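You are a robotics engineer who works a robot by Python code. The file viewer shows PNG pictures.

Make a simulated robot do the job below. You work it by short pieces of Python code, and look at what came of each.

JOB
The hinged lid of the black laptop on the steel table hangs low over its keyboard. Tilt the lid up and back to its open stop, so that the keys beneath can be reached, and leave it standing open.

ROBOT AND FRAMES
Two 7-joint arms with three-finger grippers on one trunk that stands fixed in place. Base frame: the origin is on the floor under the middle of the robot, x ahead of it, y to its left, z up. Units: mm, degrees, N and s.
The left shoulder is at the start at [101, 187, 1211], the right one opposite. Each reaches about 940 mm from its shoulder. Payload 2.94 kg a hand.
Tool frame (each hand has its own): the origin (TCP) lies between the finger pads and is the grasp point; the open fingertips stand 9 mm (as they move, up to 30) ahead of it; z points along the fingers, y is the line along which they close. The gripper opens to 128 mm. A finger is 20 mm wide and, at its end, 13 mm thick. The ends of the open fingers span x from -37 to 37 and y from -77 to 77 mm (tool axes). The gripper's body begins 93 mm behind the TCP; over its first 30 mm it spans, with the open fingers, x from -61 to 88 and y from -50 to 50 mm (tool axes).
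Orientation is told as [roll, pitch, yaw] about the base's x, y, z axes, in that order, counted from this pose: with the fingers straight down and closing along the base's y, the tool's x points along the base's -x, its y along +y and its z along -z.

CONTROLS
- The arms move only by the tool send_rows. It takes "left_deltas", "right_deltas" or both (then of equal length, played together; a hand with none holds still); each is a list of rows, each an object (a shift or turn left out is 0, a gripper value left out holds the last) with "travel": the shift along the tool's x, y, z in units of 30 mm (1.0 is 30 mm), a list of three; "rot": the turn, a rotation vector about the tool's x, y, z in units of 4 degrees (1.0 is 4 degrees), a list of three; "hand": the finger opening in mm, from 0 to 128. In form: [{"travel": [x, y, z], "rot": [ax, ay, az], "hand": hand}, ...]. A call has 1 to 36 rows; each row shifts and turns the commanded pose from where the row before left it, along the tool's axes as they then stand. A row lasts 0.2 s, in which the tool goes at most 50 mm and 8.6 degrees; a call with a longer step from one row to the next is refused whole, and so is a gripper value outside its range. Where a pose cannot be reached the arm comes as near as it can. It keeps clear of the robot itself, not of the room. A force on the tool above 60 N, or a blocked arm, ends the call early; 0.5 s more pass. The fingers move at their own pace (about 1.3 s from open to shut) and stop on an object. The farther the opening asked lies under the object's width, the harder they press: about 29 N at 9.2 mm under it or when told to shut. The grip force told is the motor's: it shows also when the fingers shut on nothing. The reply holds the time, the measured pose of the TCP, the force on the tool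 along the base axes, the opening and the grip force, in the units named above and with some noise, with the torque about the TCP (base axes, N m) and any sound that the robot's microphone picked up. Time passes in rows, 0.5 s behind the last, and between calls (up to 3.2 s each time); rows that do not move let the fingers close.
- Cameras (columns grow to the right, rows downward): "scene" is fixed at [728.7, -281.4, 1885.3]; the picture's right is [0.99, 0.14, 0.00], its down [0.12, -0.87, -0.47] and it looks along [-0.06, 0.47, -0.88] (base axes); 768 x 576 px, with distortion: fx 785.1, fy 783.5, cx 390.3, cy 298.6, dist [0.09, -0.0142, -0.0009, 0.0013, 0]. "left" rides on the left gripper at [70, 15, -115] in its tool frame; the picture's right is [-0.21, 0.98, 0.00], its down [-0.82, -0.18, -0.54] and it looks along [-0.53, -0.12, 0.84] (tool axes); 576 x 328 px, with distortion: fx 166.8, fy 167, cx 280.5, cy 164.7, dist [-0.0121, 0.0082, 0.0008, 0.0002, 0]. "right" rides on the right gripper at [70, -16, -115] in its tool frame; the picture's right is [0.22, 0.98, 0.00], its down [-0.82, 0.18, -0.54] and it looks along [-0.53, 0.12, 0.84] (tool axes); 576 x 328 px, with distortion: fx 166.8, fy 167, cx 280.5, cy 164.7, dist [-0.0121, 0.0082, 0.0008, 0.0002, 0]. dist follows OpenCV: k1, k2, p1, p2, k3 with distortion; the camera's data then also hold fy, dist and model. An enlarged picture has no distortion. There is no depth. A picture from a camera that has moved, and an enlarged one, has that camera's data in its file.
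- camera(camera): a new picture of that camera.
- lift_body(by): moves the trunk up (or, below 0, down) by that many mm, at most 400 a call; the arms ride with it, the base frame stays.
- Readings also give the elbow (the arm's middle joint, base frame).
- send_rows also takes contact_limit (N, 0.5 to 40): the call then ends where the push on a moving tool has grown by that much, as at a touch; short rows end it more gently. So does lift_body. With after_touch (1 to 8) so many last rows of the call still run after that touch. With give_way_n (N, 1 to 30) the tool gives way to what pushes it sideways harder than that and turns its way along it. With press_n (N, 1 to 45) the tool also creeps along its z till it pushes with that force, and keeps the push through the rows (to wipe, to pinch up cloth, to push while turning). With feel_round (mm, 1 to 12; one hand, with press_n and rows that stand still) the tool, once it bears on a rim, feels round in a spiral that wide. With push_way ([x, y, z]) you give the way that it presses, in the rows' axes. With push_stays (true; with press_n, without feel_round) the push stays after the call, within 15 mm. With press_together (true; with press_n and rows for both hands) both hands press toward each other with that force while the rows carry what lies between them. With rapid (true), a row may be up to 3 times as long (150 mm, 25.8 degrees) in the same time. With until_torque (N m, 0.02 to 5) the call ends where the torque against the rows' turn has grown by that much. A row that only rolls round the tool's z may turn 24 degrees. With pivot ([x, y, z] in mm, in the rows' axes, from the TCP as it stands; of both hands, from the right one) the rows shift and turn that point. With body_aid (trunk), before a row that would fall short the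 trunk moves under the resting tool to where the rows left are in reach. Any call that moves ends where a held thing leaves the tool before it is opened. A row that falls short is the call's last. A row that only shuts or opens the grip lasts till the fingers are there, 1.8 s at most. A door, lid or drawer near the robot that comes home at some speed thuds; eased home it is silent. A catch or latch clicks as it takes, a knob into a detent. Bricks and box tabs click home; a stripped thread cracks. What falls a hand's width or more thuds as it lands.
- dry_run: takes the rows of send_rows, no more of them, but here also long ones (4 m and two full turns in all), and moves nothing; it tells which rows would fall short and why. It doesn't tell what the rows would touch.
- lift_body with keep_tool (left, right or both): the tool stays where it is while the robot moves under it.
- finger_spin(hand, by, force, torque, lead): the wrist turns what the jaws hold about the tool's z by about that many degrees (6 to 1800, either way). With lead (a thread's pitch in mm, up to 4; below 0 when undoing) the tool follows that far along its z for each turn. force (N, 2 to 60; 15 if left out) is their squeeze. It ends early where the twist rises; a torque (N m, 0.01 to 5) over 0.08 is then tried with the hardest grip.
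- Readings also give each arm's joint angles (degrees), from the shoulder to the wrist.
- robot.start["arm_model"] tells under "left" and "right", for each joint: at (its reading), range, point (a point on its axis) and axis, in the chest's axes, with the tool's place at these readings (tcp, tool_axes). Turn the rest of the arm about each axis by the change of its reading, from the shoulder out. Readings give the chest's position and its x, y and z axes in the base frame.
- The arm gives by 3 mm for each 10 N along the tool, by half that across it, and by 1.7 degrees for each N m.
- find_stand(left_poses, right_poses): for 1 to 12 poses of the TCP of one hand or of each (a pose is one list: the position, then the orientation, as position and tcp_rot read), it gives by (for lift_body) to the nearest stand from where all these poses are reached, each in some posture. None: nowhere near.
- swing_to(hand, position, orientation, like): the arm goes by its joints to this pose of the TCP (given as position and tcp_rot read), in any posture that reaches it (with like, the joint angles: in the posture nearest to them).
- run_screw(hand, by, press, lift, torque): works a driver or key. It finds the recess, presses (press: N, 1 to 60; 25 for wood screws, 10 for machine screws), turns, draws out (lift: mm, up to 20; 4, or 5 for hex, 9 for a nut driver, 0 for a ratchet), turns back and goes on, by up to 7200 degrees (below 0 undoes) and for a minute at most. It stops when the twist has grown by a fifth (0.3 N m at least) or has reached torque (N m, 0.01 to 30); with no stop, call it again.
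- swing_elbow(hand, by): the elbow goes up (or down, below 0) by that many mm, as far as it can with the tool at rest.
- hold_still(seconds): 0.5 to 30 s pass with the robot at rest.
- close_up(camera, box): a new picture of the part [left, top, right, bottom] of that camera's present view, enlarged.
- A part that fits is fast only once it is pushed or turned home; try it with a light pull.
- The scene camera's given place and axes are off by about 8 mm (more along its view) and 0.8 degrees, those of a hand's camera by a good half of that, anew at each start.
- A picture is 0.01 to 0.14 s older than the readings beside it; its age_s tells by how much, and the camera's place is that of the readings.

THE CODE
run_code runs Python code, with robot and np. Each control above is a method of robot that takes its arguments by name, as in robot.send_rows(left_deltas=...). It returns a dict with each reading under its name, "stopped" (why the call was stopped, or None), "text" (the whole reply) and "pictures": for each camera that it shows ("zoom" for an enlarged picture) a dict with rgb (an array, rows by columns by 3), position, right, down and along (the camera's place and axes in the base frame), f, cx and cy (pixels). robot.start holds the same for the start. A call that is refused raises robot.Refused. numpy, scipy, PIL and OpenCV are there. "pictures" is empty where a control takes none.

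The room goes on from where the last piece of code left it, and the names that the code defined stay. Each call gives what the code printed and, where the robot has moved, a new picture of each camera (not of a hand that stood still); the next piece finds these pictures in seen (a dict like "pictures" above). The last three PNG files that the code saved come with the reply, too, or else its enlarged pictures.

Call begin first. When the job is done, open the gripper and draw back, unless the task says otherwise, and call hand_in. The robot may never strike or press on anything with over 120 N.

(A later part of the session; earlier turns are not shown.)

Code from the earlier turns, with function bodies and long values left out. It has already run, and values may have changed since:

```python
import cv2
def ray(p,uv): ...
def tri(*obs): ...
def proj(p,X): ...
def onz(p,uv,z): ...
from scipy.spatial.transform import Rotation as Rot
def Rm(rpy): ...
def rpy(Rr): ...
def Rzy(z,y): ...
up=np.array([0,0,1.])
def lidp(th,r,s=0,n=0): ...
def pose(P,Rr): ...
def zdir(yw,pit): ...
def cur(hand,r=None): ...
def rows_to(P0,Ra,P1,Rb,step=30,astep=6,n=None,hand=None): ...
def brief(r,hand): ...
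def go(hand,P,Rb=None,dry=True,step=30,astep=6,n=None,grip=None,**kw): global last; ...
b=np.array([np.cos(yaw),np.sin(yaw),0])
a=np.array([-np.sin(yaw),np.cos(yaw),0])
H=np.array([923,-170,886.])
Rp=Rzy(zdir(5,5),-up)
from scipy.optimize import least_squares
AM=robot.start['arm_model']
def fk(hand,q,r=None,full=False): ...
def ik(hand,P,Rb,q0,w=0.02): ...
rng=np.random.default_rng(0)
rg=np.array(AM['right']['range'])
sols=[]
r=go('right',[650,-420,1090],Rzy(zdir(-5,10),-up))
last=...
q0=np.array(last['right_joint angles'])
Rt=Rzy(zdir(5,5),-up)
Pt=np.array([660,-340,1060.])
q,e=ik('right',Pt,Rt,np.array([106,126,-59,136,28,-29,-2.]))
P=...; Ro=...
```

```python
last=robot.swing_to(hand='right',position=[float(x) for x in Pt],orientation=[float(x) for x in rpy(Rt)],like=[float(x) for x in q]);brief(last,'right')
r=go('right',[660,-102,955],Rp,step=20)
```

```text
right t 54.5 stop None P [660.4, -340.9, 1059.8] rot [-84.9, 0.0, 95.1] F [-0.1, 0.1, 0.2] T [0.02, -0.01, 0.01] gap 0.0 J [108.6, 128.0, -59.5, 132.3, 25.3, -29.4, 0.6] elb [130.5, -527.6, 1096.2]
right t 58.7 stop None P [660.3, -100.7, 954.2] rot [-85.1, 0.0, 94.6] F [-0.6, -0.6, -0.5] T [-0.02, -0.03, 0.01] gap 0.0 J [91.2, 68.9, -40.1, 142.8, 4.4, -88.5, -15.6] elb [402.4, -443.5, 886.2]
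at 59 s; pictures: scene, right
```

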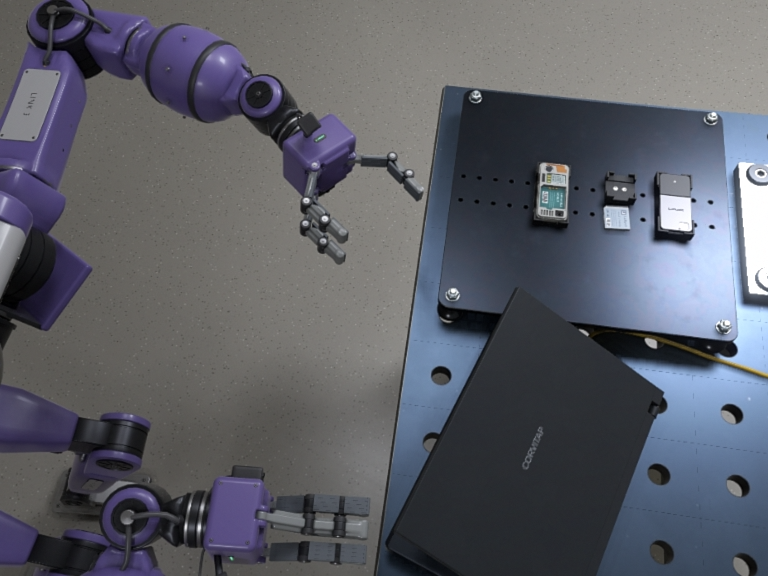

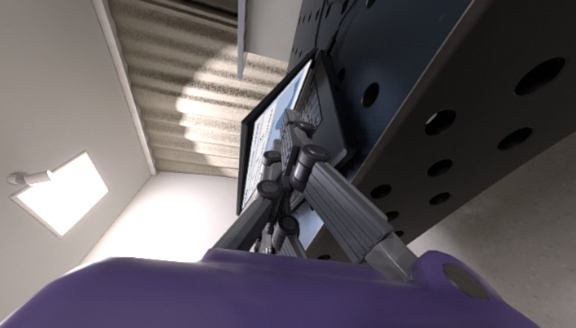

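```python
S5=robot.close_up(camera='scene',box=[300,456,460,576])['pictures']['zoom']
R5=robot.close_up(camera='right',box=[180,40,400,170])['pictures']['zoom']
L5=robot.close_up(camera='left',box=[220,60,420,175])['pictures']['zoom']
P,Ro=cur('right')
for z in (0,10,20,30):
    print(z,[proj(S5,P+Ro@np.array([x,0,z])).round() for x in(-37,0,37)])
for nm,X in (('FRtop',lidp(24.7,241,0,4)),('FRbot',lidp(24.7,241,0,-4)),('FLbot',lidp(24.7,241,350,-4)),('BR',lidp(24.7,0,0,-4))):
    print(nm,X.round(),proj(S5,X).round(),proj(R5,X).round(),proj(L5,X).round())
```

```text
0 [array([266., 239.]), array([254., 393.]), array([242., 554.])]
10 [array([307., 242.]), array([296., 396.]), array([284., 557.])]
20 [array([347., 245.]), array([337., 399.]), array([326., 560.])]
30 [array([388., 248.]), array([379., 403.]), array([369., 563.])]
FRtop [718. -99. 990.] [493. 389.] [174. 212.] [488.  34.]
FRbot [714. -98. 983.] [480. 389.] [190. 221.] [490.  45.]
FLbot [828. 233. 983.] [1054. -786.] [163. 446.] [ 71. 161.]
BR [ 921. -169.  882.] [1279.  890.] [357.  35.] [320. 111.]
at 62 s; pictures: 131_zoom.png, 132_zoom.png, 133_zoom.png
```

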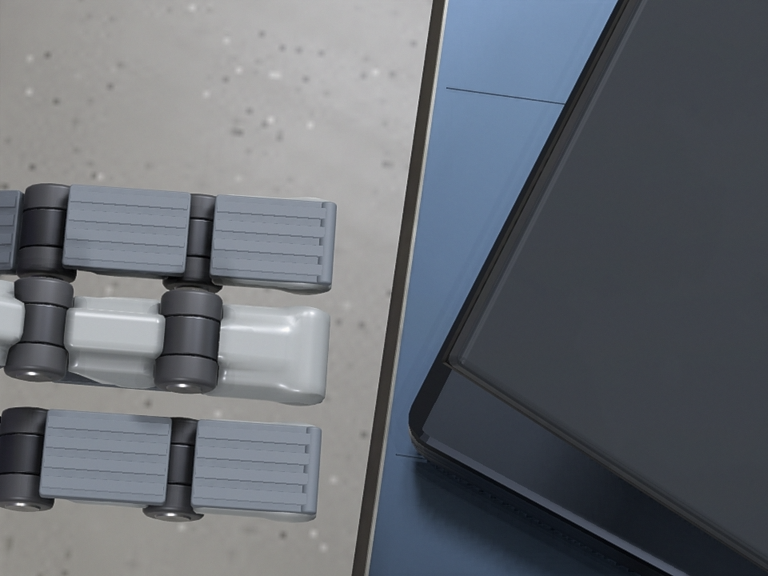

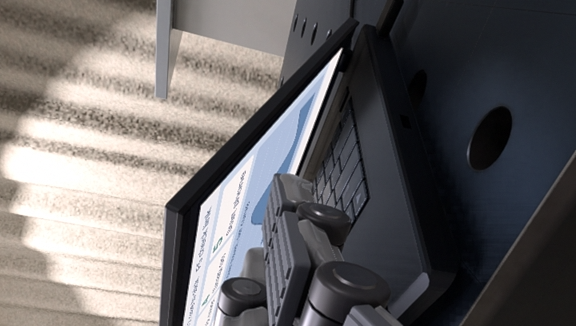

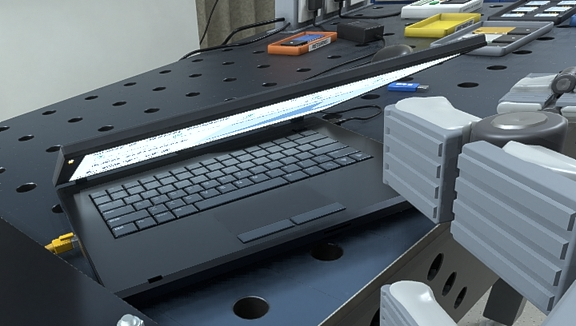

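```python
tipo=np.array([0,-12,23.])
def tcp_for(th,r_,s=8,Rb=None):
    Rb=Rp if Rb is None else Rb
    return lidp(th,r_,s,-4)-Rb@tipo
def path(hand,Ps,Rs=None,dry=True,**kw):
    global last
    P0,Ra=cur(hand);rows=[]
    for i,P in enumerate(Ps):
        Rb=Rs[i] if Rs is not None else Ra
        rows+=rows_to(P0,Ra,np.array(P,float),Rb,n=1);P0=np.array(P,float);Ra=Rb
    if dry:
        t=robot.dry_run(**{hand+'_deltas':rows})['text']
        if 'every row is in reach' not in t:
            print('DRY:',t);return None
    last=robot.send_rows(**{hand+'_deltas':rows},**kw);brief(last,hand);return last
def still(t=1.0):
    global last
    last=robot.hold_still(seconds=t);print('mean F',last['right_force'],last['right_torque'],last['right_position']);return np.array(last['right_force'])
P1=tcp_for(24.7,225);print(P1)
go('right',[P1[0],P1[1],953],Rp,step=8,contact_limit=3)
F0=still()
R6=robot.close_up(camera='right',box=[200,60,360,150])['pictures']['zoom']
S6=robot.close_up(camera='scene',box=[300,456,460,576])['pictures']['zoom']
```

```text
[706.87940715 -97.42898267 966.4363046 ]
right t 67.2 stop None P [707.1, -97.3, 954.6] rot [-85.2, 0.0, 95.2] F [-0.7, 0.3, -0.6] T [-0.02, 0.02, -0.02] gap 0.0 J [92.2, 67.4, -40.2, 134.4, 4.8, -81.1, -17.2] elb [410.7, -436.0, 879.0]
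mean F [1.2, -0.2, -0.6] [0.02, -0.03, 0.01] [706.9, -97.4, 954.6]
at 70 s; pictures: scene, right, 137_zoom.png, 138_zoom.png
```

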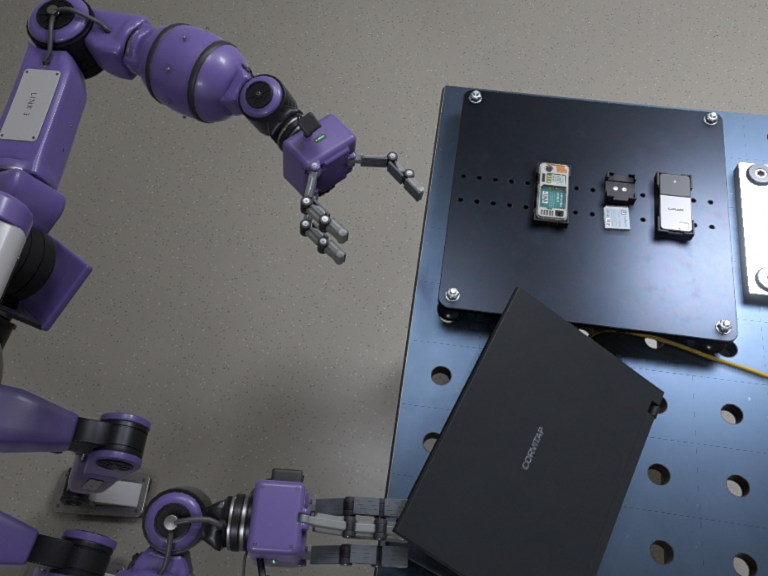

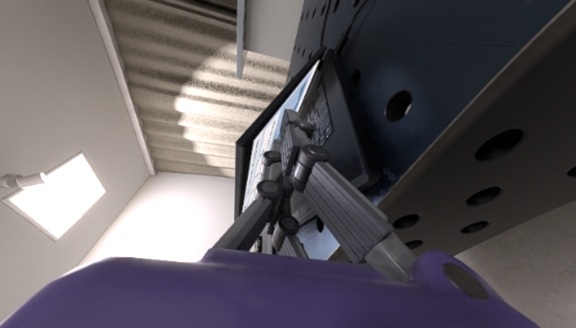

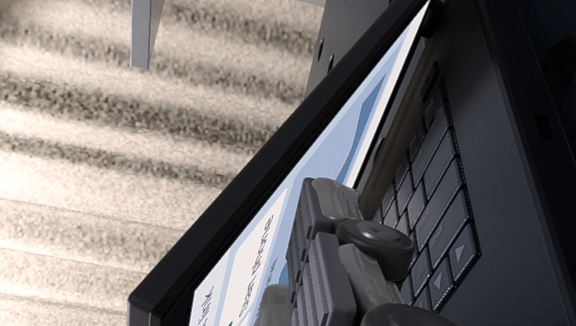

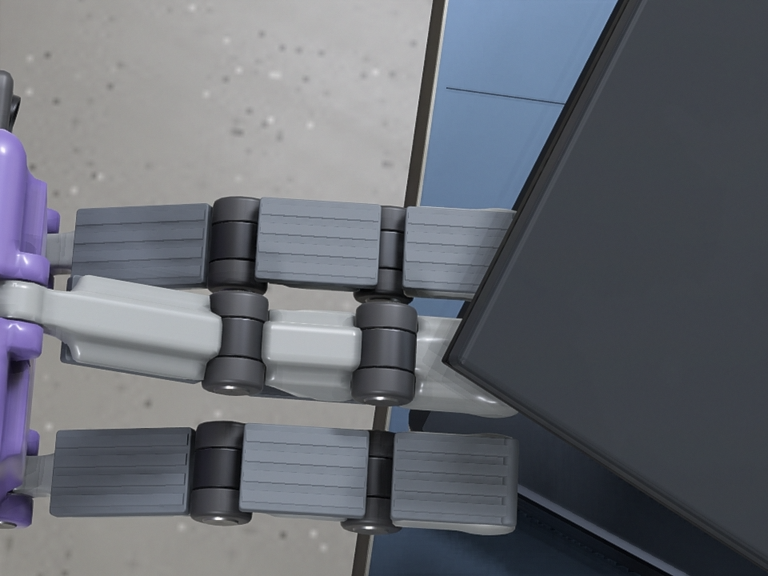

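```python
Lb=robot.close_up(camera='left',box=[220,60,420,175])['pictures']['zoom']
ths=np.arange(24,36.1,1.5)
r=path('right',[tcp_for(t,225,11) for t in ths],contact_limit=10)
print(r['text'])
F=still()
La=robot.close_up(camera='left',box=[220,60,420,175])['pictures']['zoom']
R6=robot.close_up(camera='right',box=[180,40,420,220])['pictures']['zoom']
```

```text
right t 76.2 stop None P [727.0, -102.2, 1004.6] rot [-84.9, -0.3, 95.2] F [-1.6, 0.8, -5.5] T [0.1, 0.17, 0.04] gap 0.0 J [97.9, 67.8, -36.9, 130.2, 12.8, -80.3, -21.3] elb [421.2, -429.1, 906.3]
time_s: 76.2
left_position: [641.0, 299.4, 1008.6]
left_tcp_rot: [42.6, 83.5, -177.5]
left_force: [-1.1, -0.6, -0.5]
left_torque: [-0.01, 0.0, -0.01]
left_finger_gap: 127.6
left_grip_force: 0.0
left_joint angles: [155.9, 127.7, -111.4, 119.1, 165.0, -19.5, 115.0]
left_elbow: [137.5, 548.2, 1014.5]
right_position: [727.0, -102.2, 1004.6]
right_tcp_rot: [-84.9, -0.3, 95.2]
right_force: [-1.6, 0.8, -5.5]
right_torque: [0.1, 0.17, 0.04]
right_finger_gap: 0.0
right_grip_force: 2.2
right_joint angles: [97.9, 67.8, -36.9, 130.2, 12.8, -80.3, -21.3]
right_elbow: [421.2, -429.1, 906.3]
right joints allow a turn about the tool's z of: [290.0, -190.0]
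trunk travel left (down, up): [-173.0, 374.0]
chest position: [104.7, -0.2, 972.6]
chest axes: [[0.7537, -0.0001, -0.6572], [0.0, 1.0, -0.0001], [0.6572, 0.0001, 0.7537]]
mean F [-6.6, 0.1, -6.3] [0.09, 0.08, -0.15] [726.9, -102.5, 1005.0]
at 77 s; pictures: scene, right, 140_zoom.png, 144_zoom.png, 145_zoom.png
```

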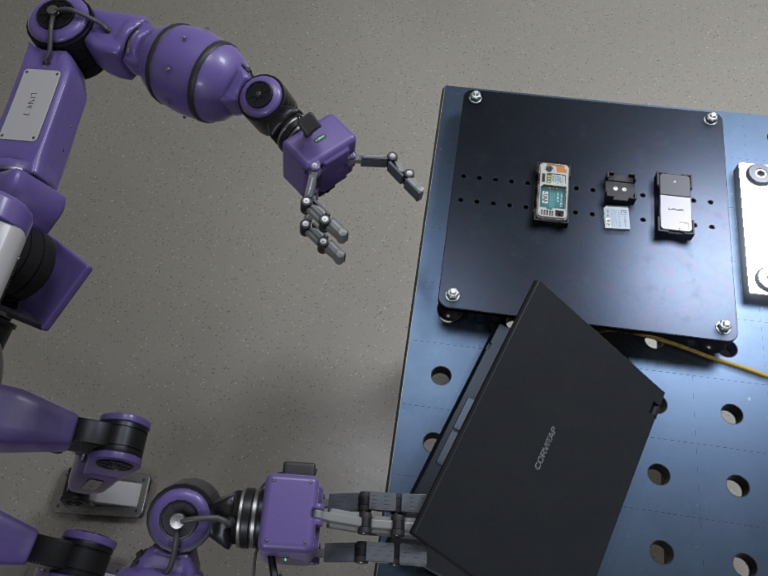

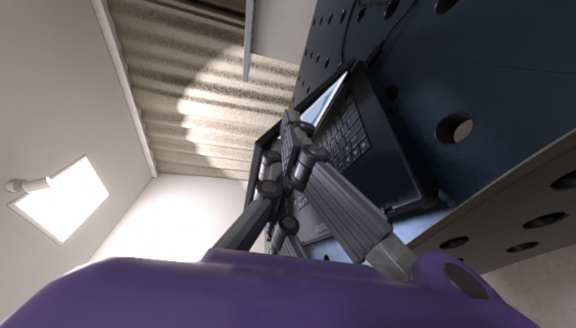

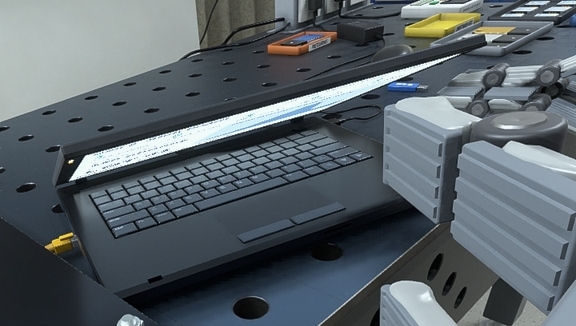

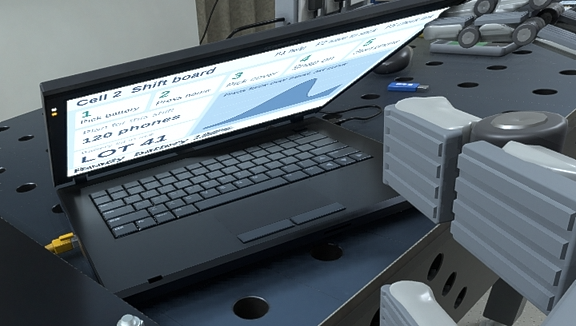

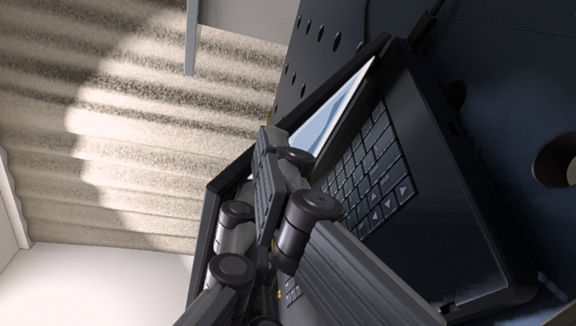

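```python
ths=np.arange(37.5,62.1,1.5)
r=path('right',[tcp_for(t,225,11) for t in ths],contact_limit=8)
F=still()
La=robot.close_up(camera='left',box=[200,20,440,175])['pictures']['zoom']
R6=robot.close_up(camera='right',box=[200,60,380,200])['pictures']['zoom']
S6=robot.close_up(camera='scene',box=[380,456,540,576])['pictures']['zoom']
```

```text
right t 81.8 stop None P [795.3, -125.7, 1072.1] rot [-85.1, -0.1, 94.8] F [-7.2, -2.3, -3.4] T [0.09, 0.13, -0.17] gap 0.0 J [106.8, 68.1, -35.9, 114.9, 21.5, -71.3, -29.3] elb [435.1, -418.2, 941.2]
mean F [-6.4, -1.3, -3.4] [0.06, 0.08, -0.15] [795.7, -125.8, 1072.3]
at 86 s; pictures: scene, right, 150_zoom.png, 151_zoom.png, 152_zoom.png
```

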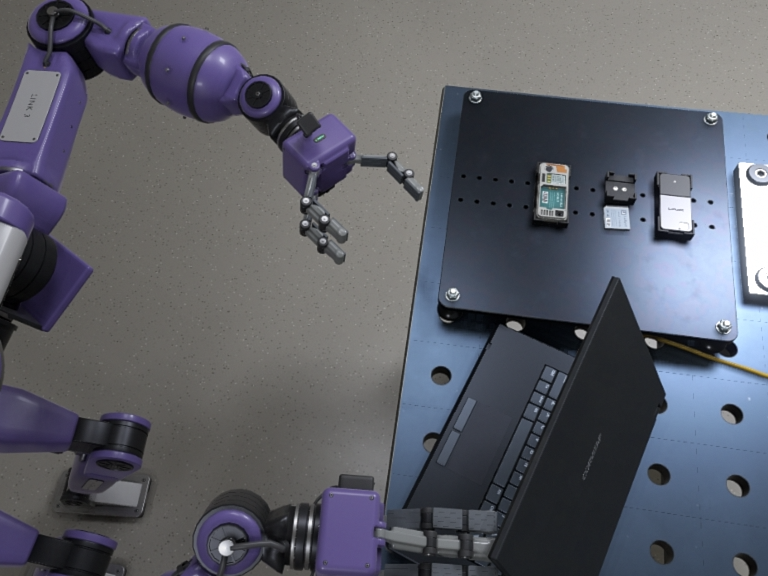

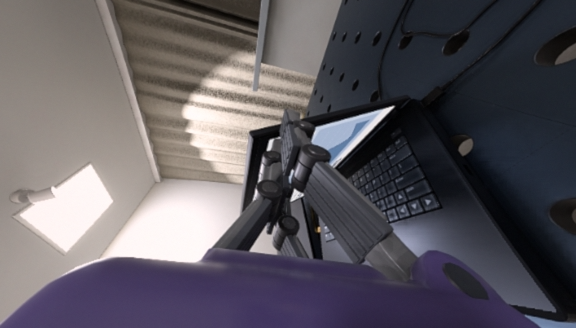

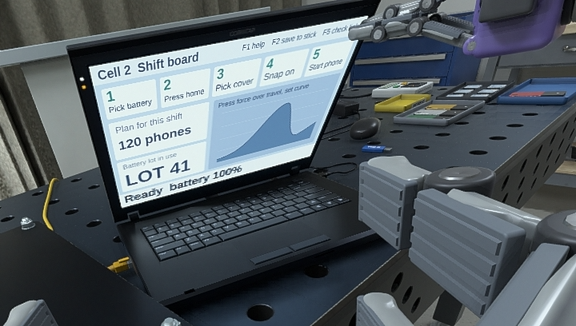

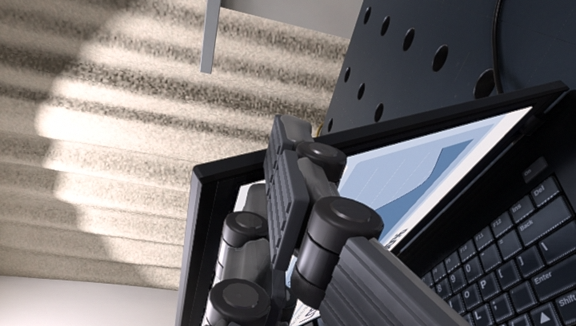

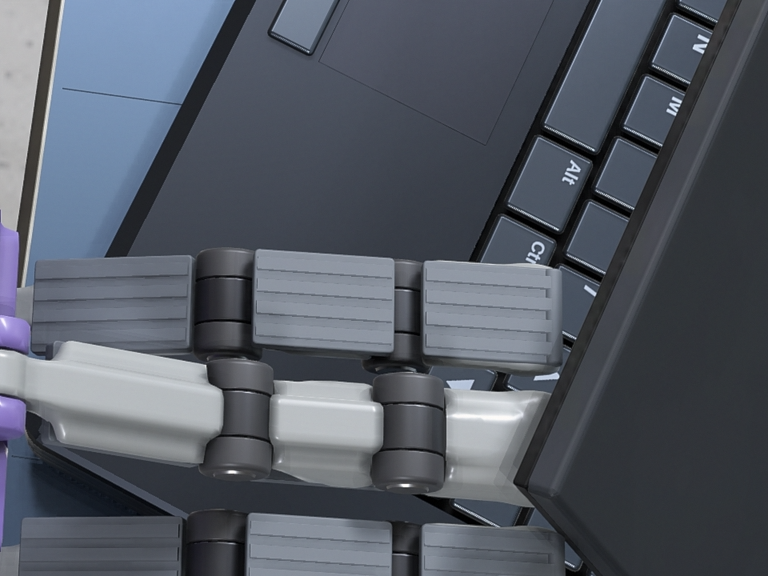

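```python
ths=np.arange(63,98.1,1.75)
r=path('right',[tcp_for(t,224,11) for t in ths],contact_limit=7)
F=still()
La=robot.close_up(camera='left',box=[200,20,440,175])['pictures']['zoom']
R6=robot.close_up(camera='right',box=[200,60,380,200])['pictures']['zoom']
S6=robot.close_up(camera='scene',box=[520,456,680,576])['pictures']['zoom']
```

```text
right t 94.3 stop None P [930.6, -170.6, 1101.1] rot [-85.3, -0.2, 94.7] F [-4.0, -1.6, -0.3] T [0.01, 0.01, -0.15] gap 0.0 J [114.3, 61.6, -38.0, 84.2, 26.6, -52.1, -43.5] elb [466.5, -380.3, 958.9]
mean F [-4.5, -1.3, -1.6] [-0.02, 0.03, -0.1] [930.8, -170.6, 1101.2]
at 98 s; pictures: scene, right, 157_zoom.png, 158_zoom.png, 159_zoom.png
```

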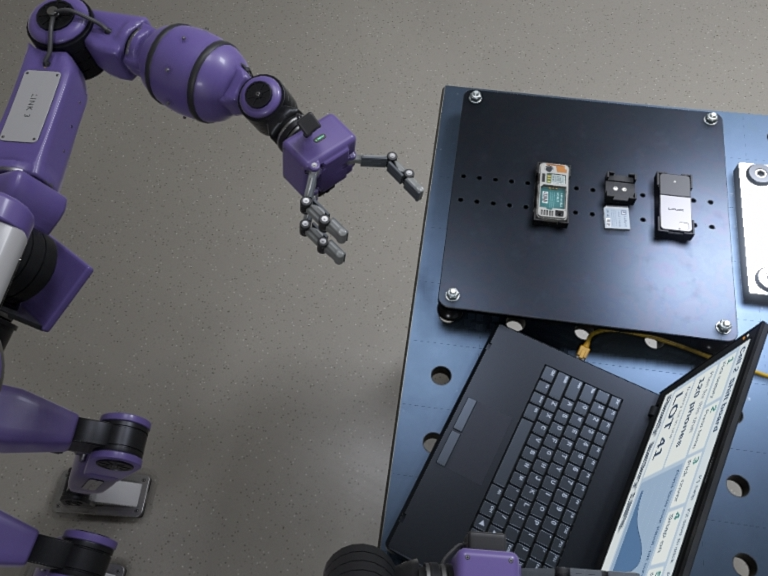

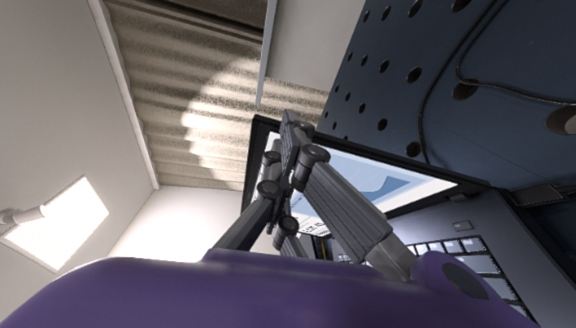

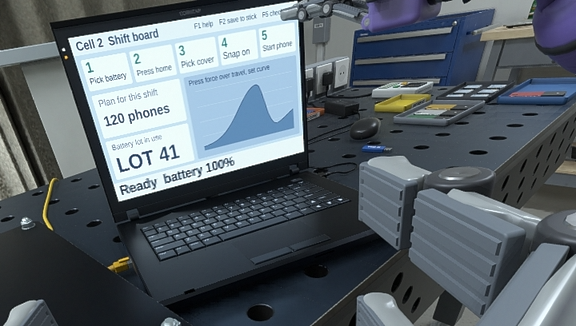

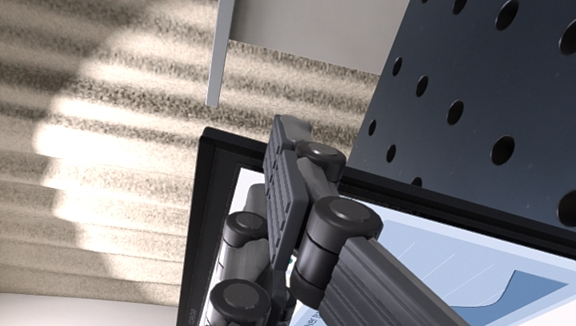

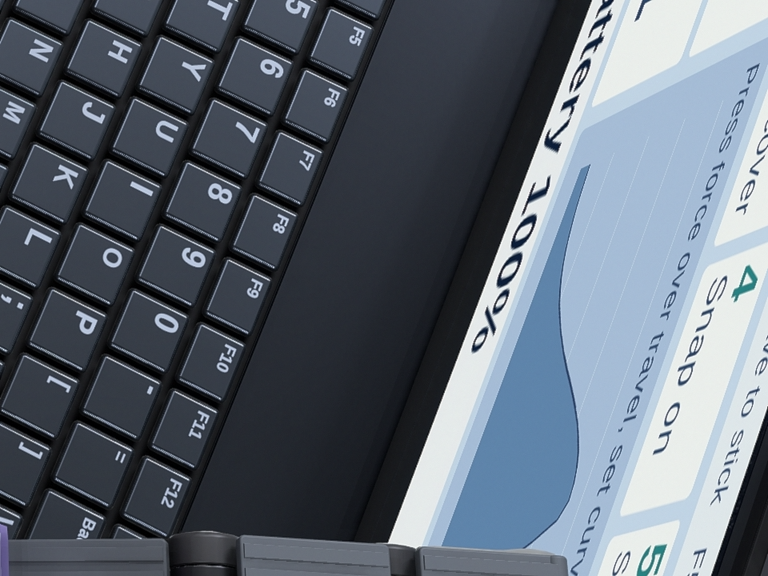

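```python
P,Ro=cur('right')
go('right',P-20*b,Rp,step=7)
F=still()
L7=robot.close_up(camera='left',box=[200,0,440,136])['pictures']['zoom']
R7=robot.close_up(camera='right',box=[220,80,480,228])['pictures']['zoom']
for th in (92,96,100):
  for nm,X in (('FR',lidp(th,241,0,-4)),('FL',lidp(th,241,350,-4)),('BR',lidp(th,0,0,-4))):
    print(th,nm,X.round(),proj(R7,X).round(),proj(L7,X).round())
P,Ro=cur('right')
print([proj(R7,P+Ro@np.array([x,y,23])).round() for x,y in((10,-12),(10,0),(37,0),(37,12))])
```

```text
right t 101.6 stop None P [913.3, -161.6, 1097.8] rot [-84.9, 0.1, 95.3] F [-0.4, 0.0, -0.1] T [-0.02, 0.01, -0.01] gap 0.0 J [113.4, 62.5, -37.6, 88.4, 26.7, -54.5, -42.3] elb [461.5, -386.0, 954.3]
mean F [-0.6, -0.2, -0.4] [0.03, -0.01, 0.03] [913.7, -161.4, 1097.8]
92 FR [ 927. -171. 1127.] [ 63. 127.] [321.  23.]
92 FL [1041.  159. 1127.] [ 41. 325.] [18. 69.]
92 BR [ 919. -169.  886.] [565. 222.] [316. 236.]
96 FR [ 943. -177. 1126.] [70. 95.] [313.  27.]
96 FL [1057.  154. 1126.] [ 44. 310.] [18. 72.]
96 BR [ 919. -169.  886.] [565. 222.] [316. 236.]
100 FR [ 959. -182. 1124.] [79. 67.] [305.  32.]
100 FL [1073.  149. 1124.] [ 48. 296.] [19. 76.]
100 BR [ 919. -169.  887.] [564. 222.] [316. 235.]
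[array([113., 125.]), array([141., 131.]), array([158.,  66.]), array([189.,  73.])]
at 105 s; pictures: scene, right, 164_zoom.png, 165_zoom.png
```

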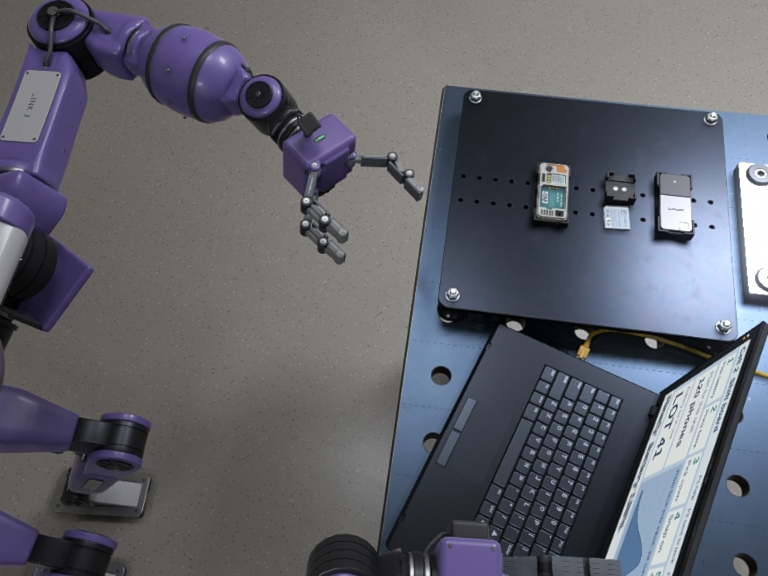

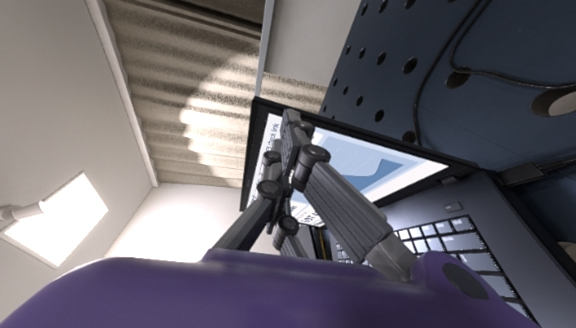

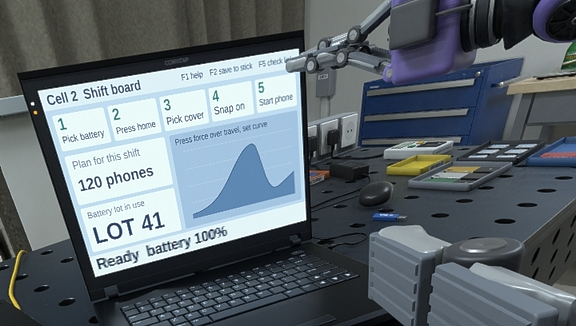

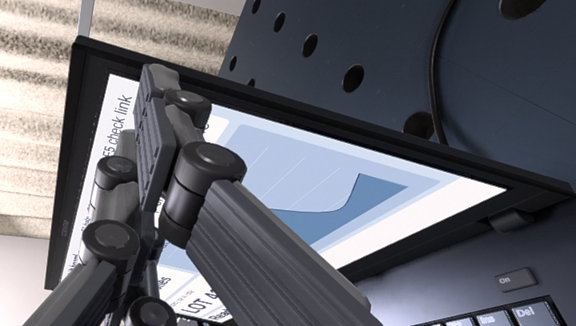

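```python
def lidc(X):
    d=np.array(X)-H;return dict(th=round(float(np.degrees(np.arctan2(d[2],-d@b))),1),r=round(float(np.hypot(d[2],d@b)),1),s=round(float(d@a),1))
for nm,u,v in (('FR',(76,43),(303,30)),('FL',(46,289),(18,73)),('scrTR',(110,73),(299,48)),('scrBR',(508,188),(300,221))):
    X,e=tri((R7,u),(L7,v));print(nm,X,e,lidc(X))
for r_ in (200,180,160):
    Ps=[tcp_for(t,r_,0) for t in np.arange(95,156,2.5)]
    P0,Ra=cur('right');rows=[]
    for P in Ps: rows+=rows_to(P0,Ra,P,Ra,n=1);P0=P
    print(r_,robot.dry_run(right_deltas=rows)['text'])
```

```text
FR [ 966.8 -189.4 1126.6] [0.1, 0.1] {'th': 101.2, 'r': 245.3, 's': -4.1}
FL [1080.1  145.3 1127.2] [0.4, 0.4] {'th': 100.8, 'r': 245.5, 's': 349.3}
scrTR [ 965.3 -179.9 1110.1] [0.4, 0.4] {'th': 100.9, 'r': 228.2, 's': 4.4}
scrBR [ 944.1 -168.3  902.7] [4.9, 4.9] {'th': 139.3, 'r': 25.6, 's': 8.5}
200 every row is in reach
180 every row is in reach
160 every row is in reach
at 108 s; pictures: scene
```

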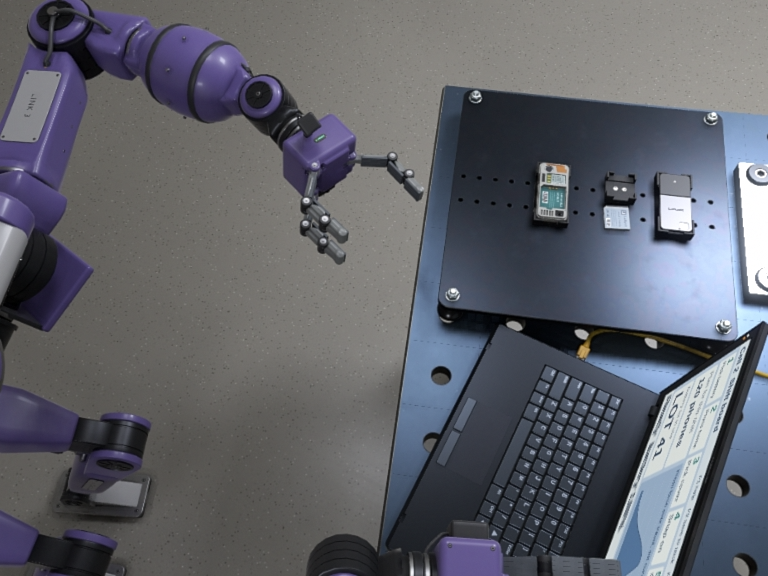

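```python
Rq=Rzy(zdir(8,10),-up)
tipo=np.array([0,-4,24.])
go('right',tcp_for(95,205,3,Rq),Rq,step=10)
ths=np.arange(96,106.1,1.0)
r=path('right',[tcp_for(t,205,3,Rq) for t in ths],contact_limit=9)
F=still()
def where():
    P,Ro=cur('right');print('tip',lidc(P+Ro@tipo))
where()
if r['stopped'] is None:
    r=path('right',[tcp_for(t,205,3,Rq) for t in np.arange(107,116.1,1.0)],contact_limit=4)
    F=still();where()
L8=robot.close_up(camera='left',box=[200,20,440,175])['pictures']['zoom']
R8=robot.close_up(camera='right',box=[200,60,380,200])['pictures']['zoom']
```

```text
right t 111.5 stop None P [912.5, -174.7, 1090.7] rot [-79.9, 0.2, 98.4] F [0.8, -0.7, -0.2] T [0.03, -0.01, -0.01] gap 0.0 J [115.1, 65.7, -39.3, 86.5, 38.1, -53.3, -48.7] elb [454.3, -398.3, 974.4]
right t 114.9 stop None P [948.9, -187.2, 1086.1] rot [-79.8, 0.2, 98.3] F [-4.5, -1.6, 1.0] T [-0.03, -0.01, -0.03] gap 0.0 J [116.7, 62.8, -40.3, 77.2, 39.7, -48.3, -53.8] elb [463.1, -379.5, 974.9]
mean F [-3.2, -0.9, -0.1] [0.0, 0.0, -0.06] [949.3, -187.3, 1086.1]
tip {'th': 104.6, 'r': 206.5, 's': 3.4}
right t 119.6 stop None P [981.3, -198.4, 1073.4] rot [-79.9, 0.2, 98.5] F [-1.1, 1.4, 2.7] T [-0.01, -0.07, 0.02] gap 0.0 J [117.8, 60.0, -41.2, 68.2, 42.0, -42.7, -59.2] elb [474.2, -366.1, 970.7]
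mean F [-1.2, 1.6, 2.4] [-0.03, -0.01, 0.0] [981.3, -198.4, 1073.0]
tip {'th': 114.7, 'r': 205.5, 's': 3.3}
at 123 s; pictures: scene, right, 179_zoom.png, 180_zoom.png
```

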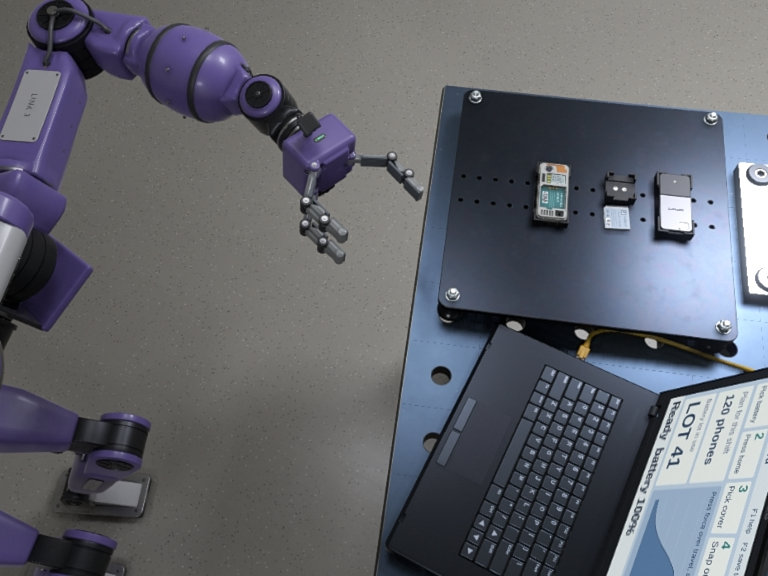

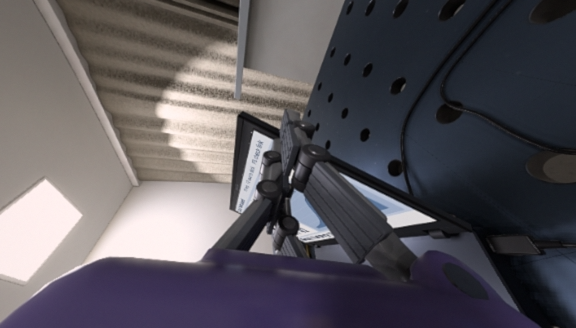

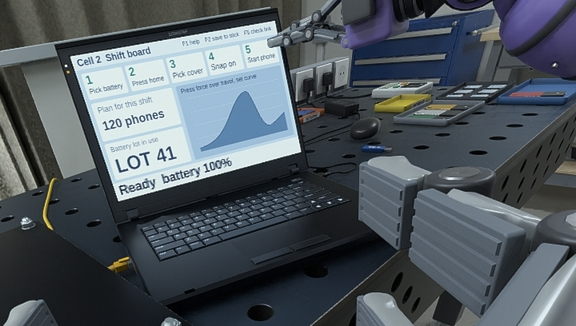

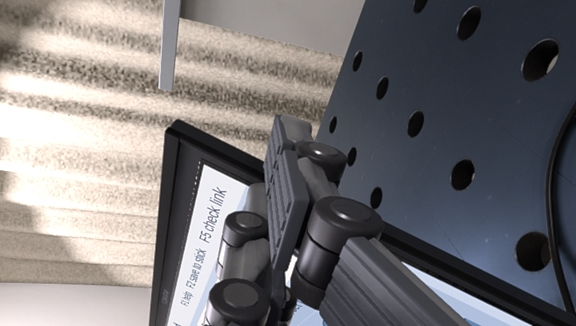

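```python
r=path('right',[tcp_for(t,205,3,Rq) for t in np.arange(116,132.1,1.0)],contact_limit=4)
print(r['text'][-400:])
F=still();where()
L8=robot.close_up(camera='left',box=[200,20,440,175])['pictures']['zoom']
R8=robot.close_up(camera='right',box=[200,60,380,200])['pictures']['zoom']
```

```text
right t 129.1 stop None P [1027.8, -215.0, 1038.6] rot [-79.7, 0.3, 98.4] F [-1.4, -0.2, 0.8] T [0.02, -0.04, -0.01] gap 0.0 J [119.5, 54.6, -42.8, 53.0, 47.3, -33.9, -69.1] elb [488.6, -334.1, 965.5]
que: [0.02, -0.04, -0.01]
right_finger_gap: 0.0
right_grip_force: 0.1
right_joint angles: [119.5, 54.6, -42.8, 53.0, 47.3, -33.9, -69.1]
right_elbow: [488.6, -334.1, 965.5]
right joints allow a turn about the tool's z of: [360.0, -250.0]
trunk travel left (down, up): [-173.0, 374.0]
chest position: [105.7, 0.6, 970.6]
chest axes: [[0.7527, -0.0001, -0.6583], [0.0, 1.0, 0.0], [0.6583, 0.0, 0.7527]]
mean F [0.3, 0.7, -0.1] [-0.02, 0.0, 0.0] [1028.2, -215.2, 1038.8]
tip {'th': 131.7, 'r': 204.1, 's': 2.7}
at 132 s; pictures: scene, right, 185_zoom.png, 186_zoom.png
```

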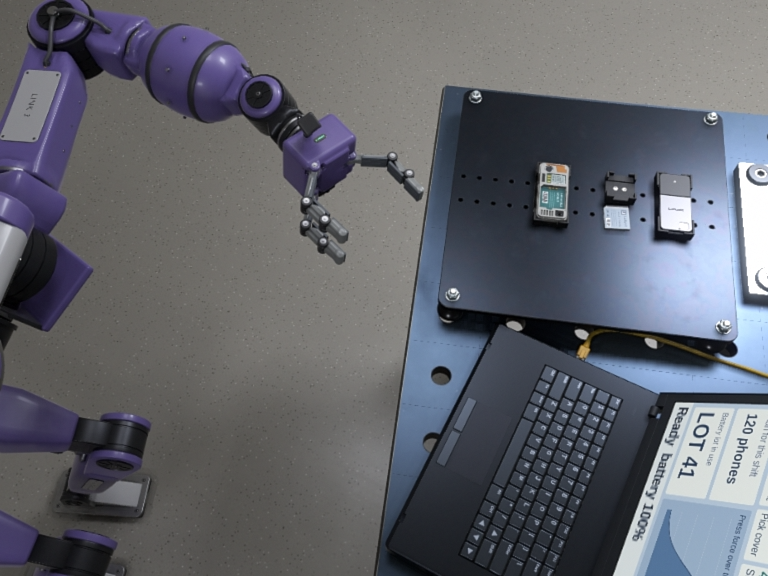

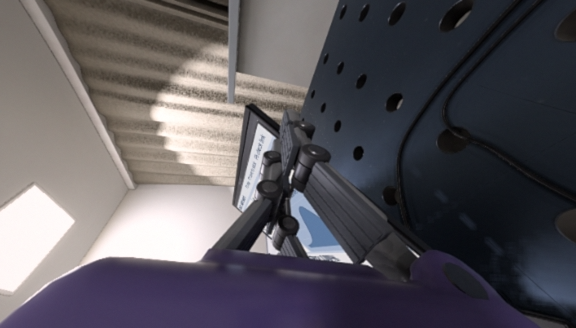

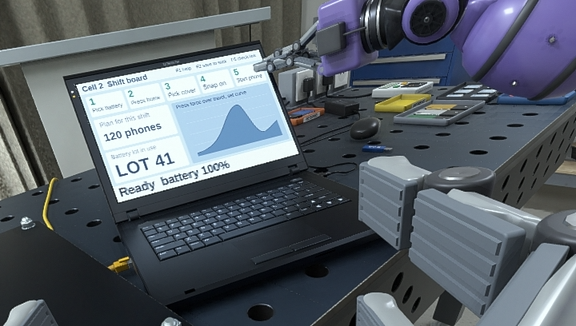

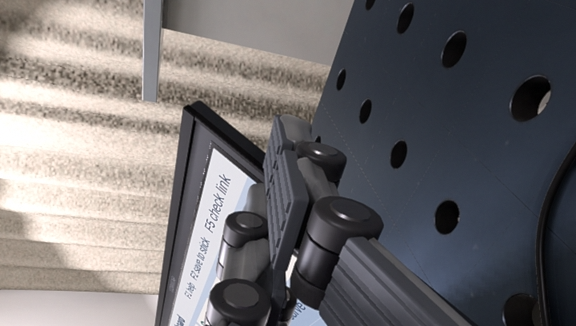

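```python
X,e=tri((R8,(184,108)),(L8,(259,40)));print(X,e,lidc(X))
r=path('right',[tcp_for(t,204,3,Rq) for t in np.arange(132.5,144.1,0.75)],contact_limit=4)
print(r['text'][-400:])
F=still();where()
L8=robot.close_up(camera='left',box=[200,20,440,175])['pictures']['zoom']
R8=robot.close_up(camera='right',box=[200,60,380,200])['pictures']['zoom']
```

```text
[1088.8 -231.5 1069.5] [1.5, 1.5] {'th': 133.9, 'r': 254.8, 's': -4.2}
right t 138.3 stop stopped in row 15 (right hand): the force on the tool changed by as much as was asked; the commanded pose now lies on the row's line, as far along as the tool got P [1047.4, -222.7, 1015.0] rot [-79.7, 0.3, 98.4] F [-1.8, -0.8, 1.4] T [0.0, 0.0, 0.01] gap 0.0 J [120.3, 51.3, -43.4, 44.4, 51.8, -29.1, -76.0] elb [497.2, -312.1, 967.5]
5]
right joints allow a turn about the tool's z of: [350.0, -310.0]
trunk travel left (down, up): [-173.0, 374.0]
chest position: [105.7, 0.7, 970.6]
chest axes: [[0.7528, -0.0001, -0.6583], [0.0, 1.0, -0.0001], [0.6583, 0.0001, 0.7528]]
stopped in row 15 (right hand): the force on the tool changed by as much as was asked; the commanded pose now lies on the row's line, as far along as the tool got
mean F [0.1, -0.1, -0.3] [-0.02, -0.02, -0.03] [1047.7, -222.9, 1015.3]
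tip {'th': 140.6, 'r': 203.0, 's': 1.8}
at 142 s; pictures: scene, right, 191_zoom.png, 192_zoom.png
```

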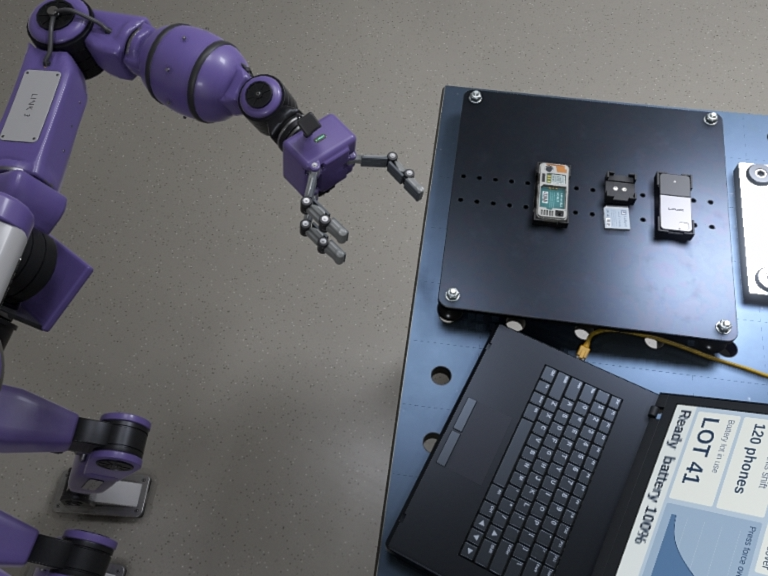

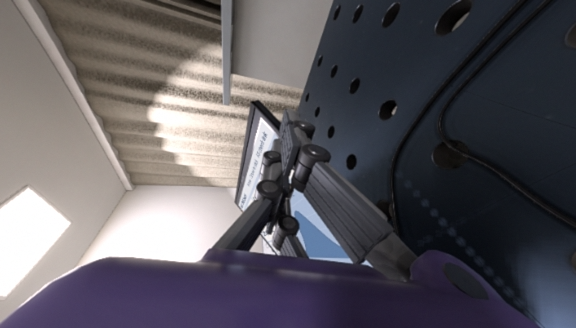

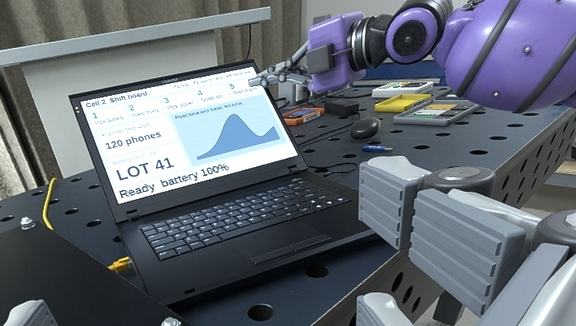

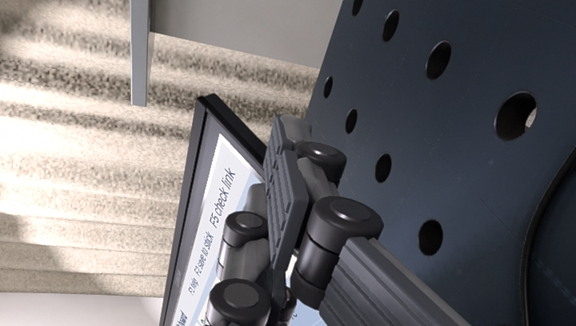

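```python
X,e=tri((R8,(198,98)),(L8,(254,59)));print(X,e,lidc(X))
Lprev=L8
nn=b*np.sin(np.radians(142))+up*np.cos(np.radians(142))
for k in range(5):
    P,Ro=cur('right')
    d=Ro.T@(nn*1.0)
    last=robot.send_rows(right_deltas=[{'travel':[float(x) for x in d/30]}]*2+[{}]*3,contact_limit=7)
    F=np.array(last['right_force']);print(k,last['stopped'],last['right_position'],F,round(float(-F@nn),1));where()
    if last['stopped'] or -F@nn>5: break
L9=robot.close_up(camera='left',box=[200,20,440,175])['pictures']['zoom']
R9=robot.close_up(camera='right',box=[200,60,380,200])['pictures']['zoom']
```

```text
[1112.2 -241.2 1041.5] [2.0, 2.0] {'th': 142.4, 'r': 255.0, 's': -5.7}
0 None [1047.9, -223.1, 1015.3] [-2.9  1.3  1.9] 3.4
tip {'th': 140.6, 'r': 203.2, 's': 1.7}
1 None [1050.3, -220.9, 1016.0] [-3.5  1.9  2.8] 4.6
tip {'th': 140.7, 'r': 204.9, 's': 4.6}
2 None [1051.2, -222.8, 1013.5] [-5.   2.7  1.9] 4.9
tip {'th': 141.5, 'r': 204.5, 's': 3.0}
3 None [1052.5, -222.4, 1012.9] [-4.7  2.5  3.1] 5.7
tip {'th': 141.8, 'r': 205.0, 's': 3.9}
at 151 s; pictures: scene, right, 198_zoom.png, 199_zoom.png
```

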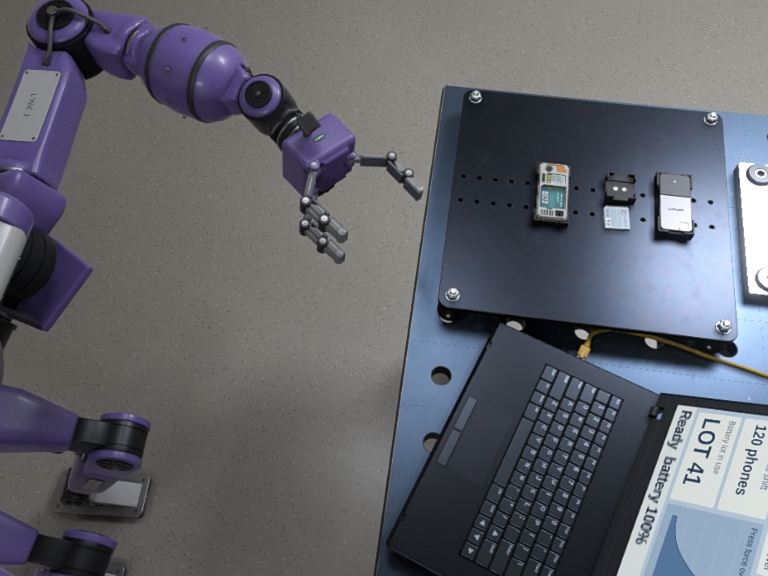

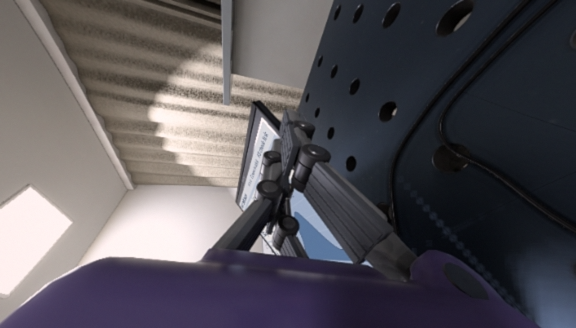

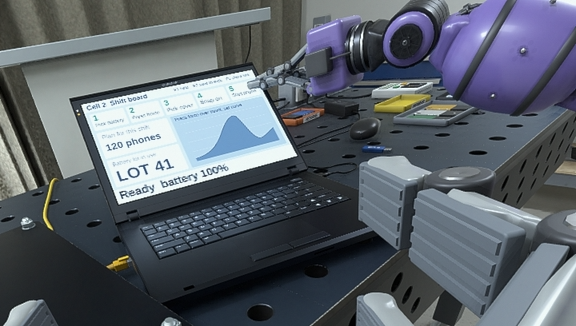

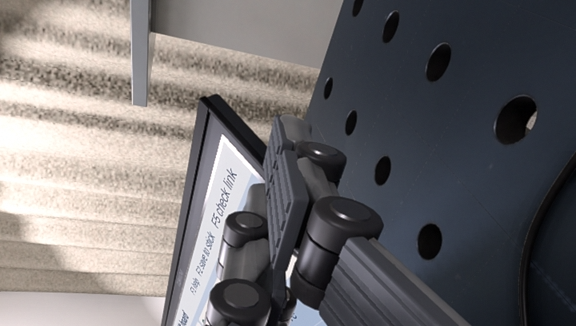

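```python
P,Ro=cur('right')
d=Ro.T@(-nn*0.8)
last=robot.send_rows(right_deltas=[{'travel':[float(x) for x in d/30]}]*14+[{'travel':[float(x) for x in 4*d/30]}]*8)
brief(last,'right');print(last['text'][-200:])
F=still(2)
L10=robot.close_up(camera='left',box=[200,20,440,175])['pictures']['zoom']
R10=robot.close_up(camera='right',box=[200,40,420,220])['pictures']['zoom']
```

```text
right t 158.0 stop None P [1032.4, -217.0, 1037.0] rot [-79.8, 0.2, 98.3] F [0.2, -0.4, 0.1] T [0.0, -0.03, -0.04] gap 0.0 J [120.0, 53.7, -42.6, 50.8, 48.2, -33.2, -70.9] elb [491.2, -328.1, 970.7]
rn about the tool's z of: [360.0, -260.0]
trunk travel left (down, up): [-173.0, 374.0]
chest position: [105.8, 0.6, 970.6]
chest axes: [[0.7527, 0.0, -0.6584], [0.0, 1.0, 0.0], [0.6584, 0.0, 0.7527]]
mean F [0.2, -0.3, 0.1] [0.02, 0.01, 0.02] [1032.6, -216.8, 1036.5]
at 162 s; pictures: scene, right, 203_zoom.png, 204_zoom.png
```

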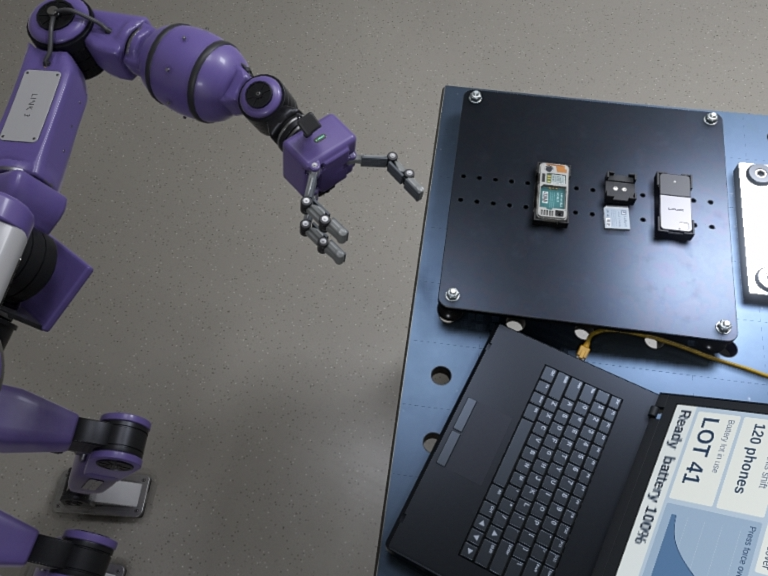

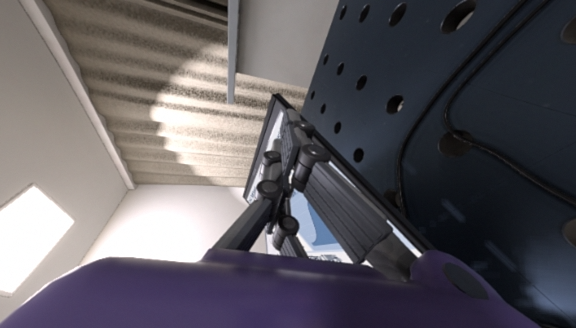

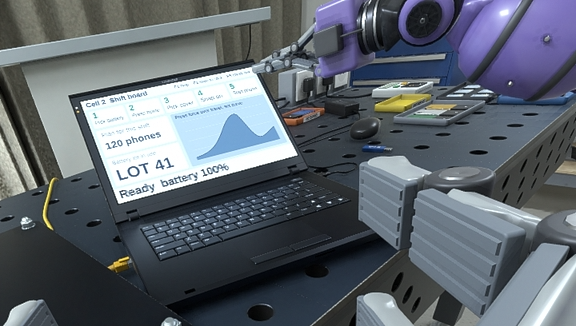

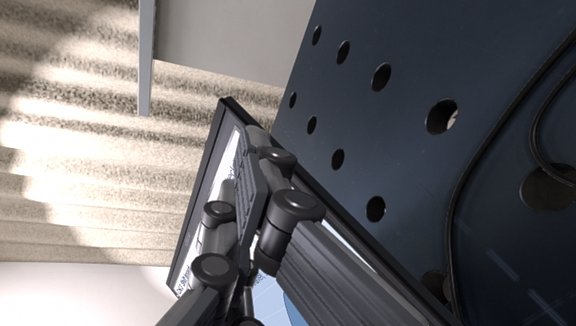

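```python
go('right',[880,-220,1080],Rq,step=20)
go('right',[690,-290,1080],Rq,step=20,grip=128)
F=still(3)
L11=robot.close_up(camera='left',box=[200,20,440,175])['pictures']['zoom']
g=lambda p:cv2.cvtColor(p['rgb'],cv2.COLOR_RGB2GRAY).astype(np.float32)
for nm,A,B,sl in (('lid vs first stop',Lprev,L11,np.s_[70:200,60:240]),('base vs start of lift',La,L11,np.s_[215:310,120:340])):
    print(nm,cv2.phaseCorrelate(g(A)[sl],g(B)[sl]))
brief(last,'left');brief(last,'right')
```

```text
right t 166.8 stop None P [879.2, -221.2, 1079.2] rot [-80.0, 0.2, 98.0] F [0.7, -0.5, 0.2] T [-0.02, -0.01, 0.01] gap 0.0 J [107.4, 73.1, -33.8, 94.2, 40.5, -52.7, -48.0] elb [418.9, -442.5, 961.7]
right t 170.3 stop None P [690.7, -289.8, 1080.9] rot [-80.3, -0.1, 98.0] F [0.5, -0.3, 0.5] T [0.02, -0.02, 0.03] gap 128.1 J [84.7, 120.4, -27.1, 126.1, 46.0, -35.1, -14.6] elb [190.2, -522.6, 1106.0]
mean F [-0.8, 0.4, -0.6] [-0.01, 0.0, 0.02] [690.9, -289.7, 1080.7]
lid vs first stop ((-0.02267525619232913, 0.5080568427190713), 0.978786026754497)
base vs start of lift ((0.47484805329357016, -0.26685400367709633), 0.8413924722318296)
left t 173.3 stop None P [640.1, 298.8, 1009.8] rot [42.5, 83.6, -177.7] F [-0.4, -0.3, 1.3] T [-0.02, 0.01, 0.0] gap 127.6 J [155.3, 127.7, -110.5, 119.1, 164.8, -19.6, 115.6] elb [139.9, 550.8, 1010.9]
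right t 173.3 stop None P [690.9, -289.7, 1080.7] rot [-80.2, 0.0, 98.0] F [-0.8, 0.4, -0.6] T [-0.01, 0.0, 0.02] gap 128.1 J [84.6, 120.3, -26.9, 126.1, 46.2, -35.2, -14.9] elb [188.9, -522.8, 1107.0]
at 173 s; pictures: scene, right, 211_zoom.png
```

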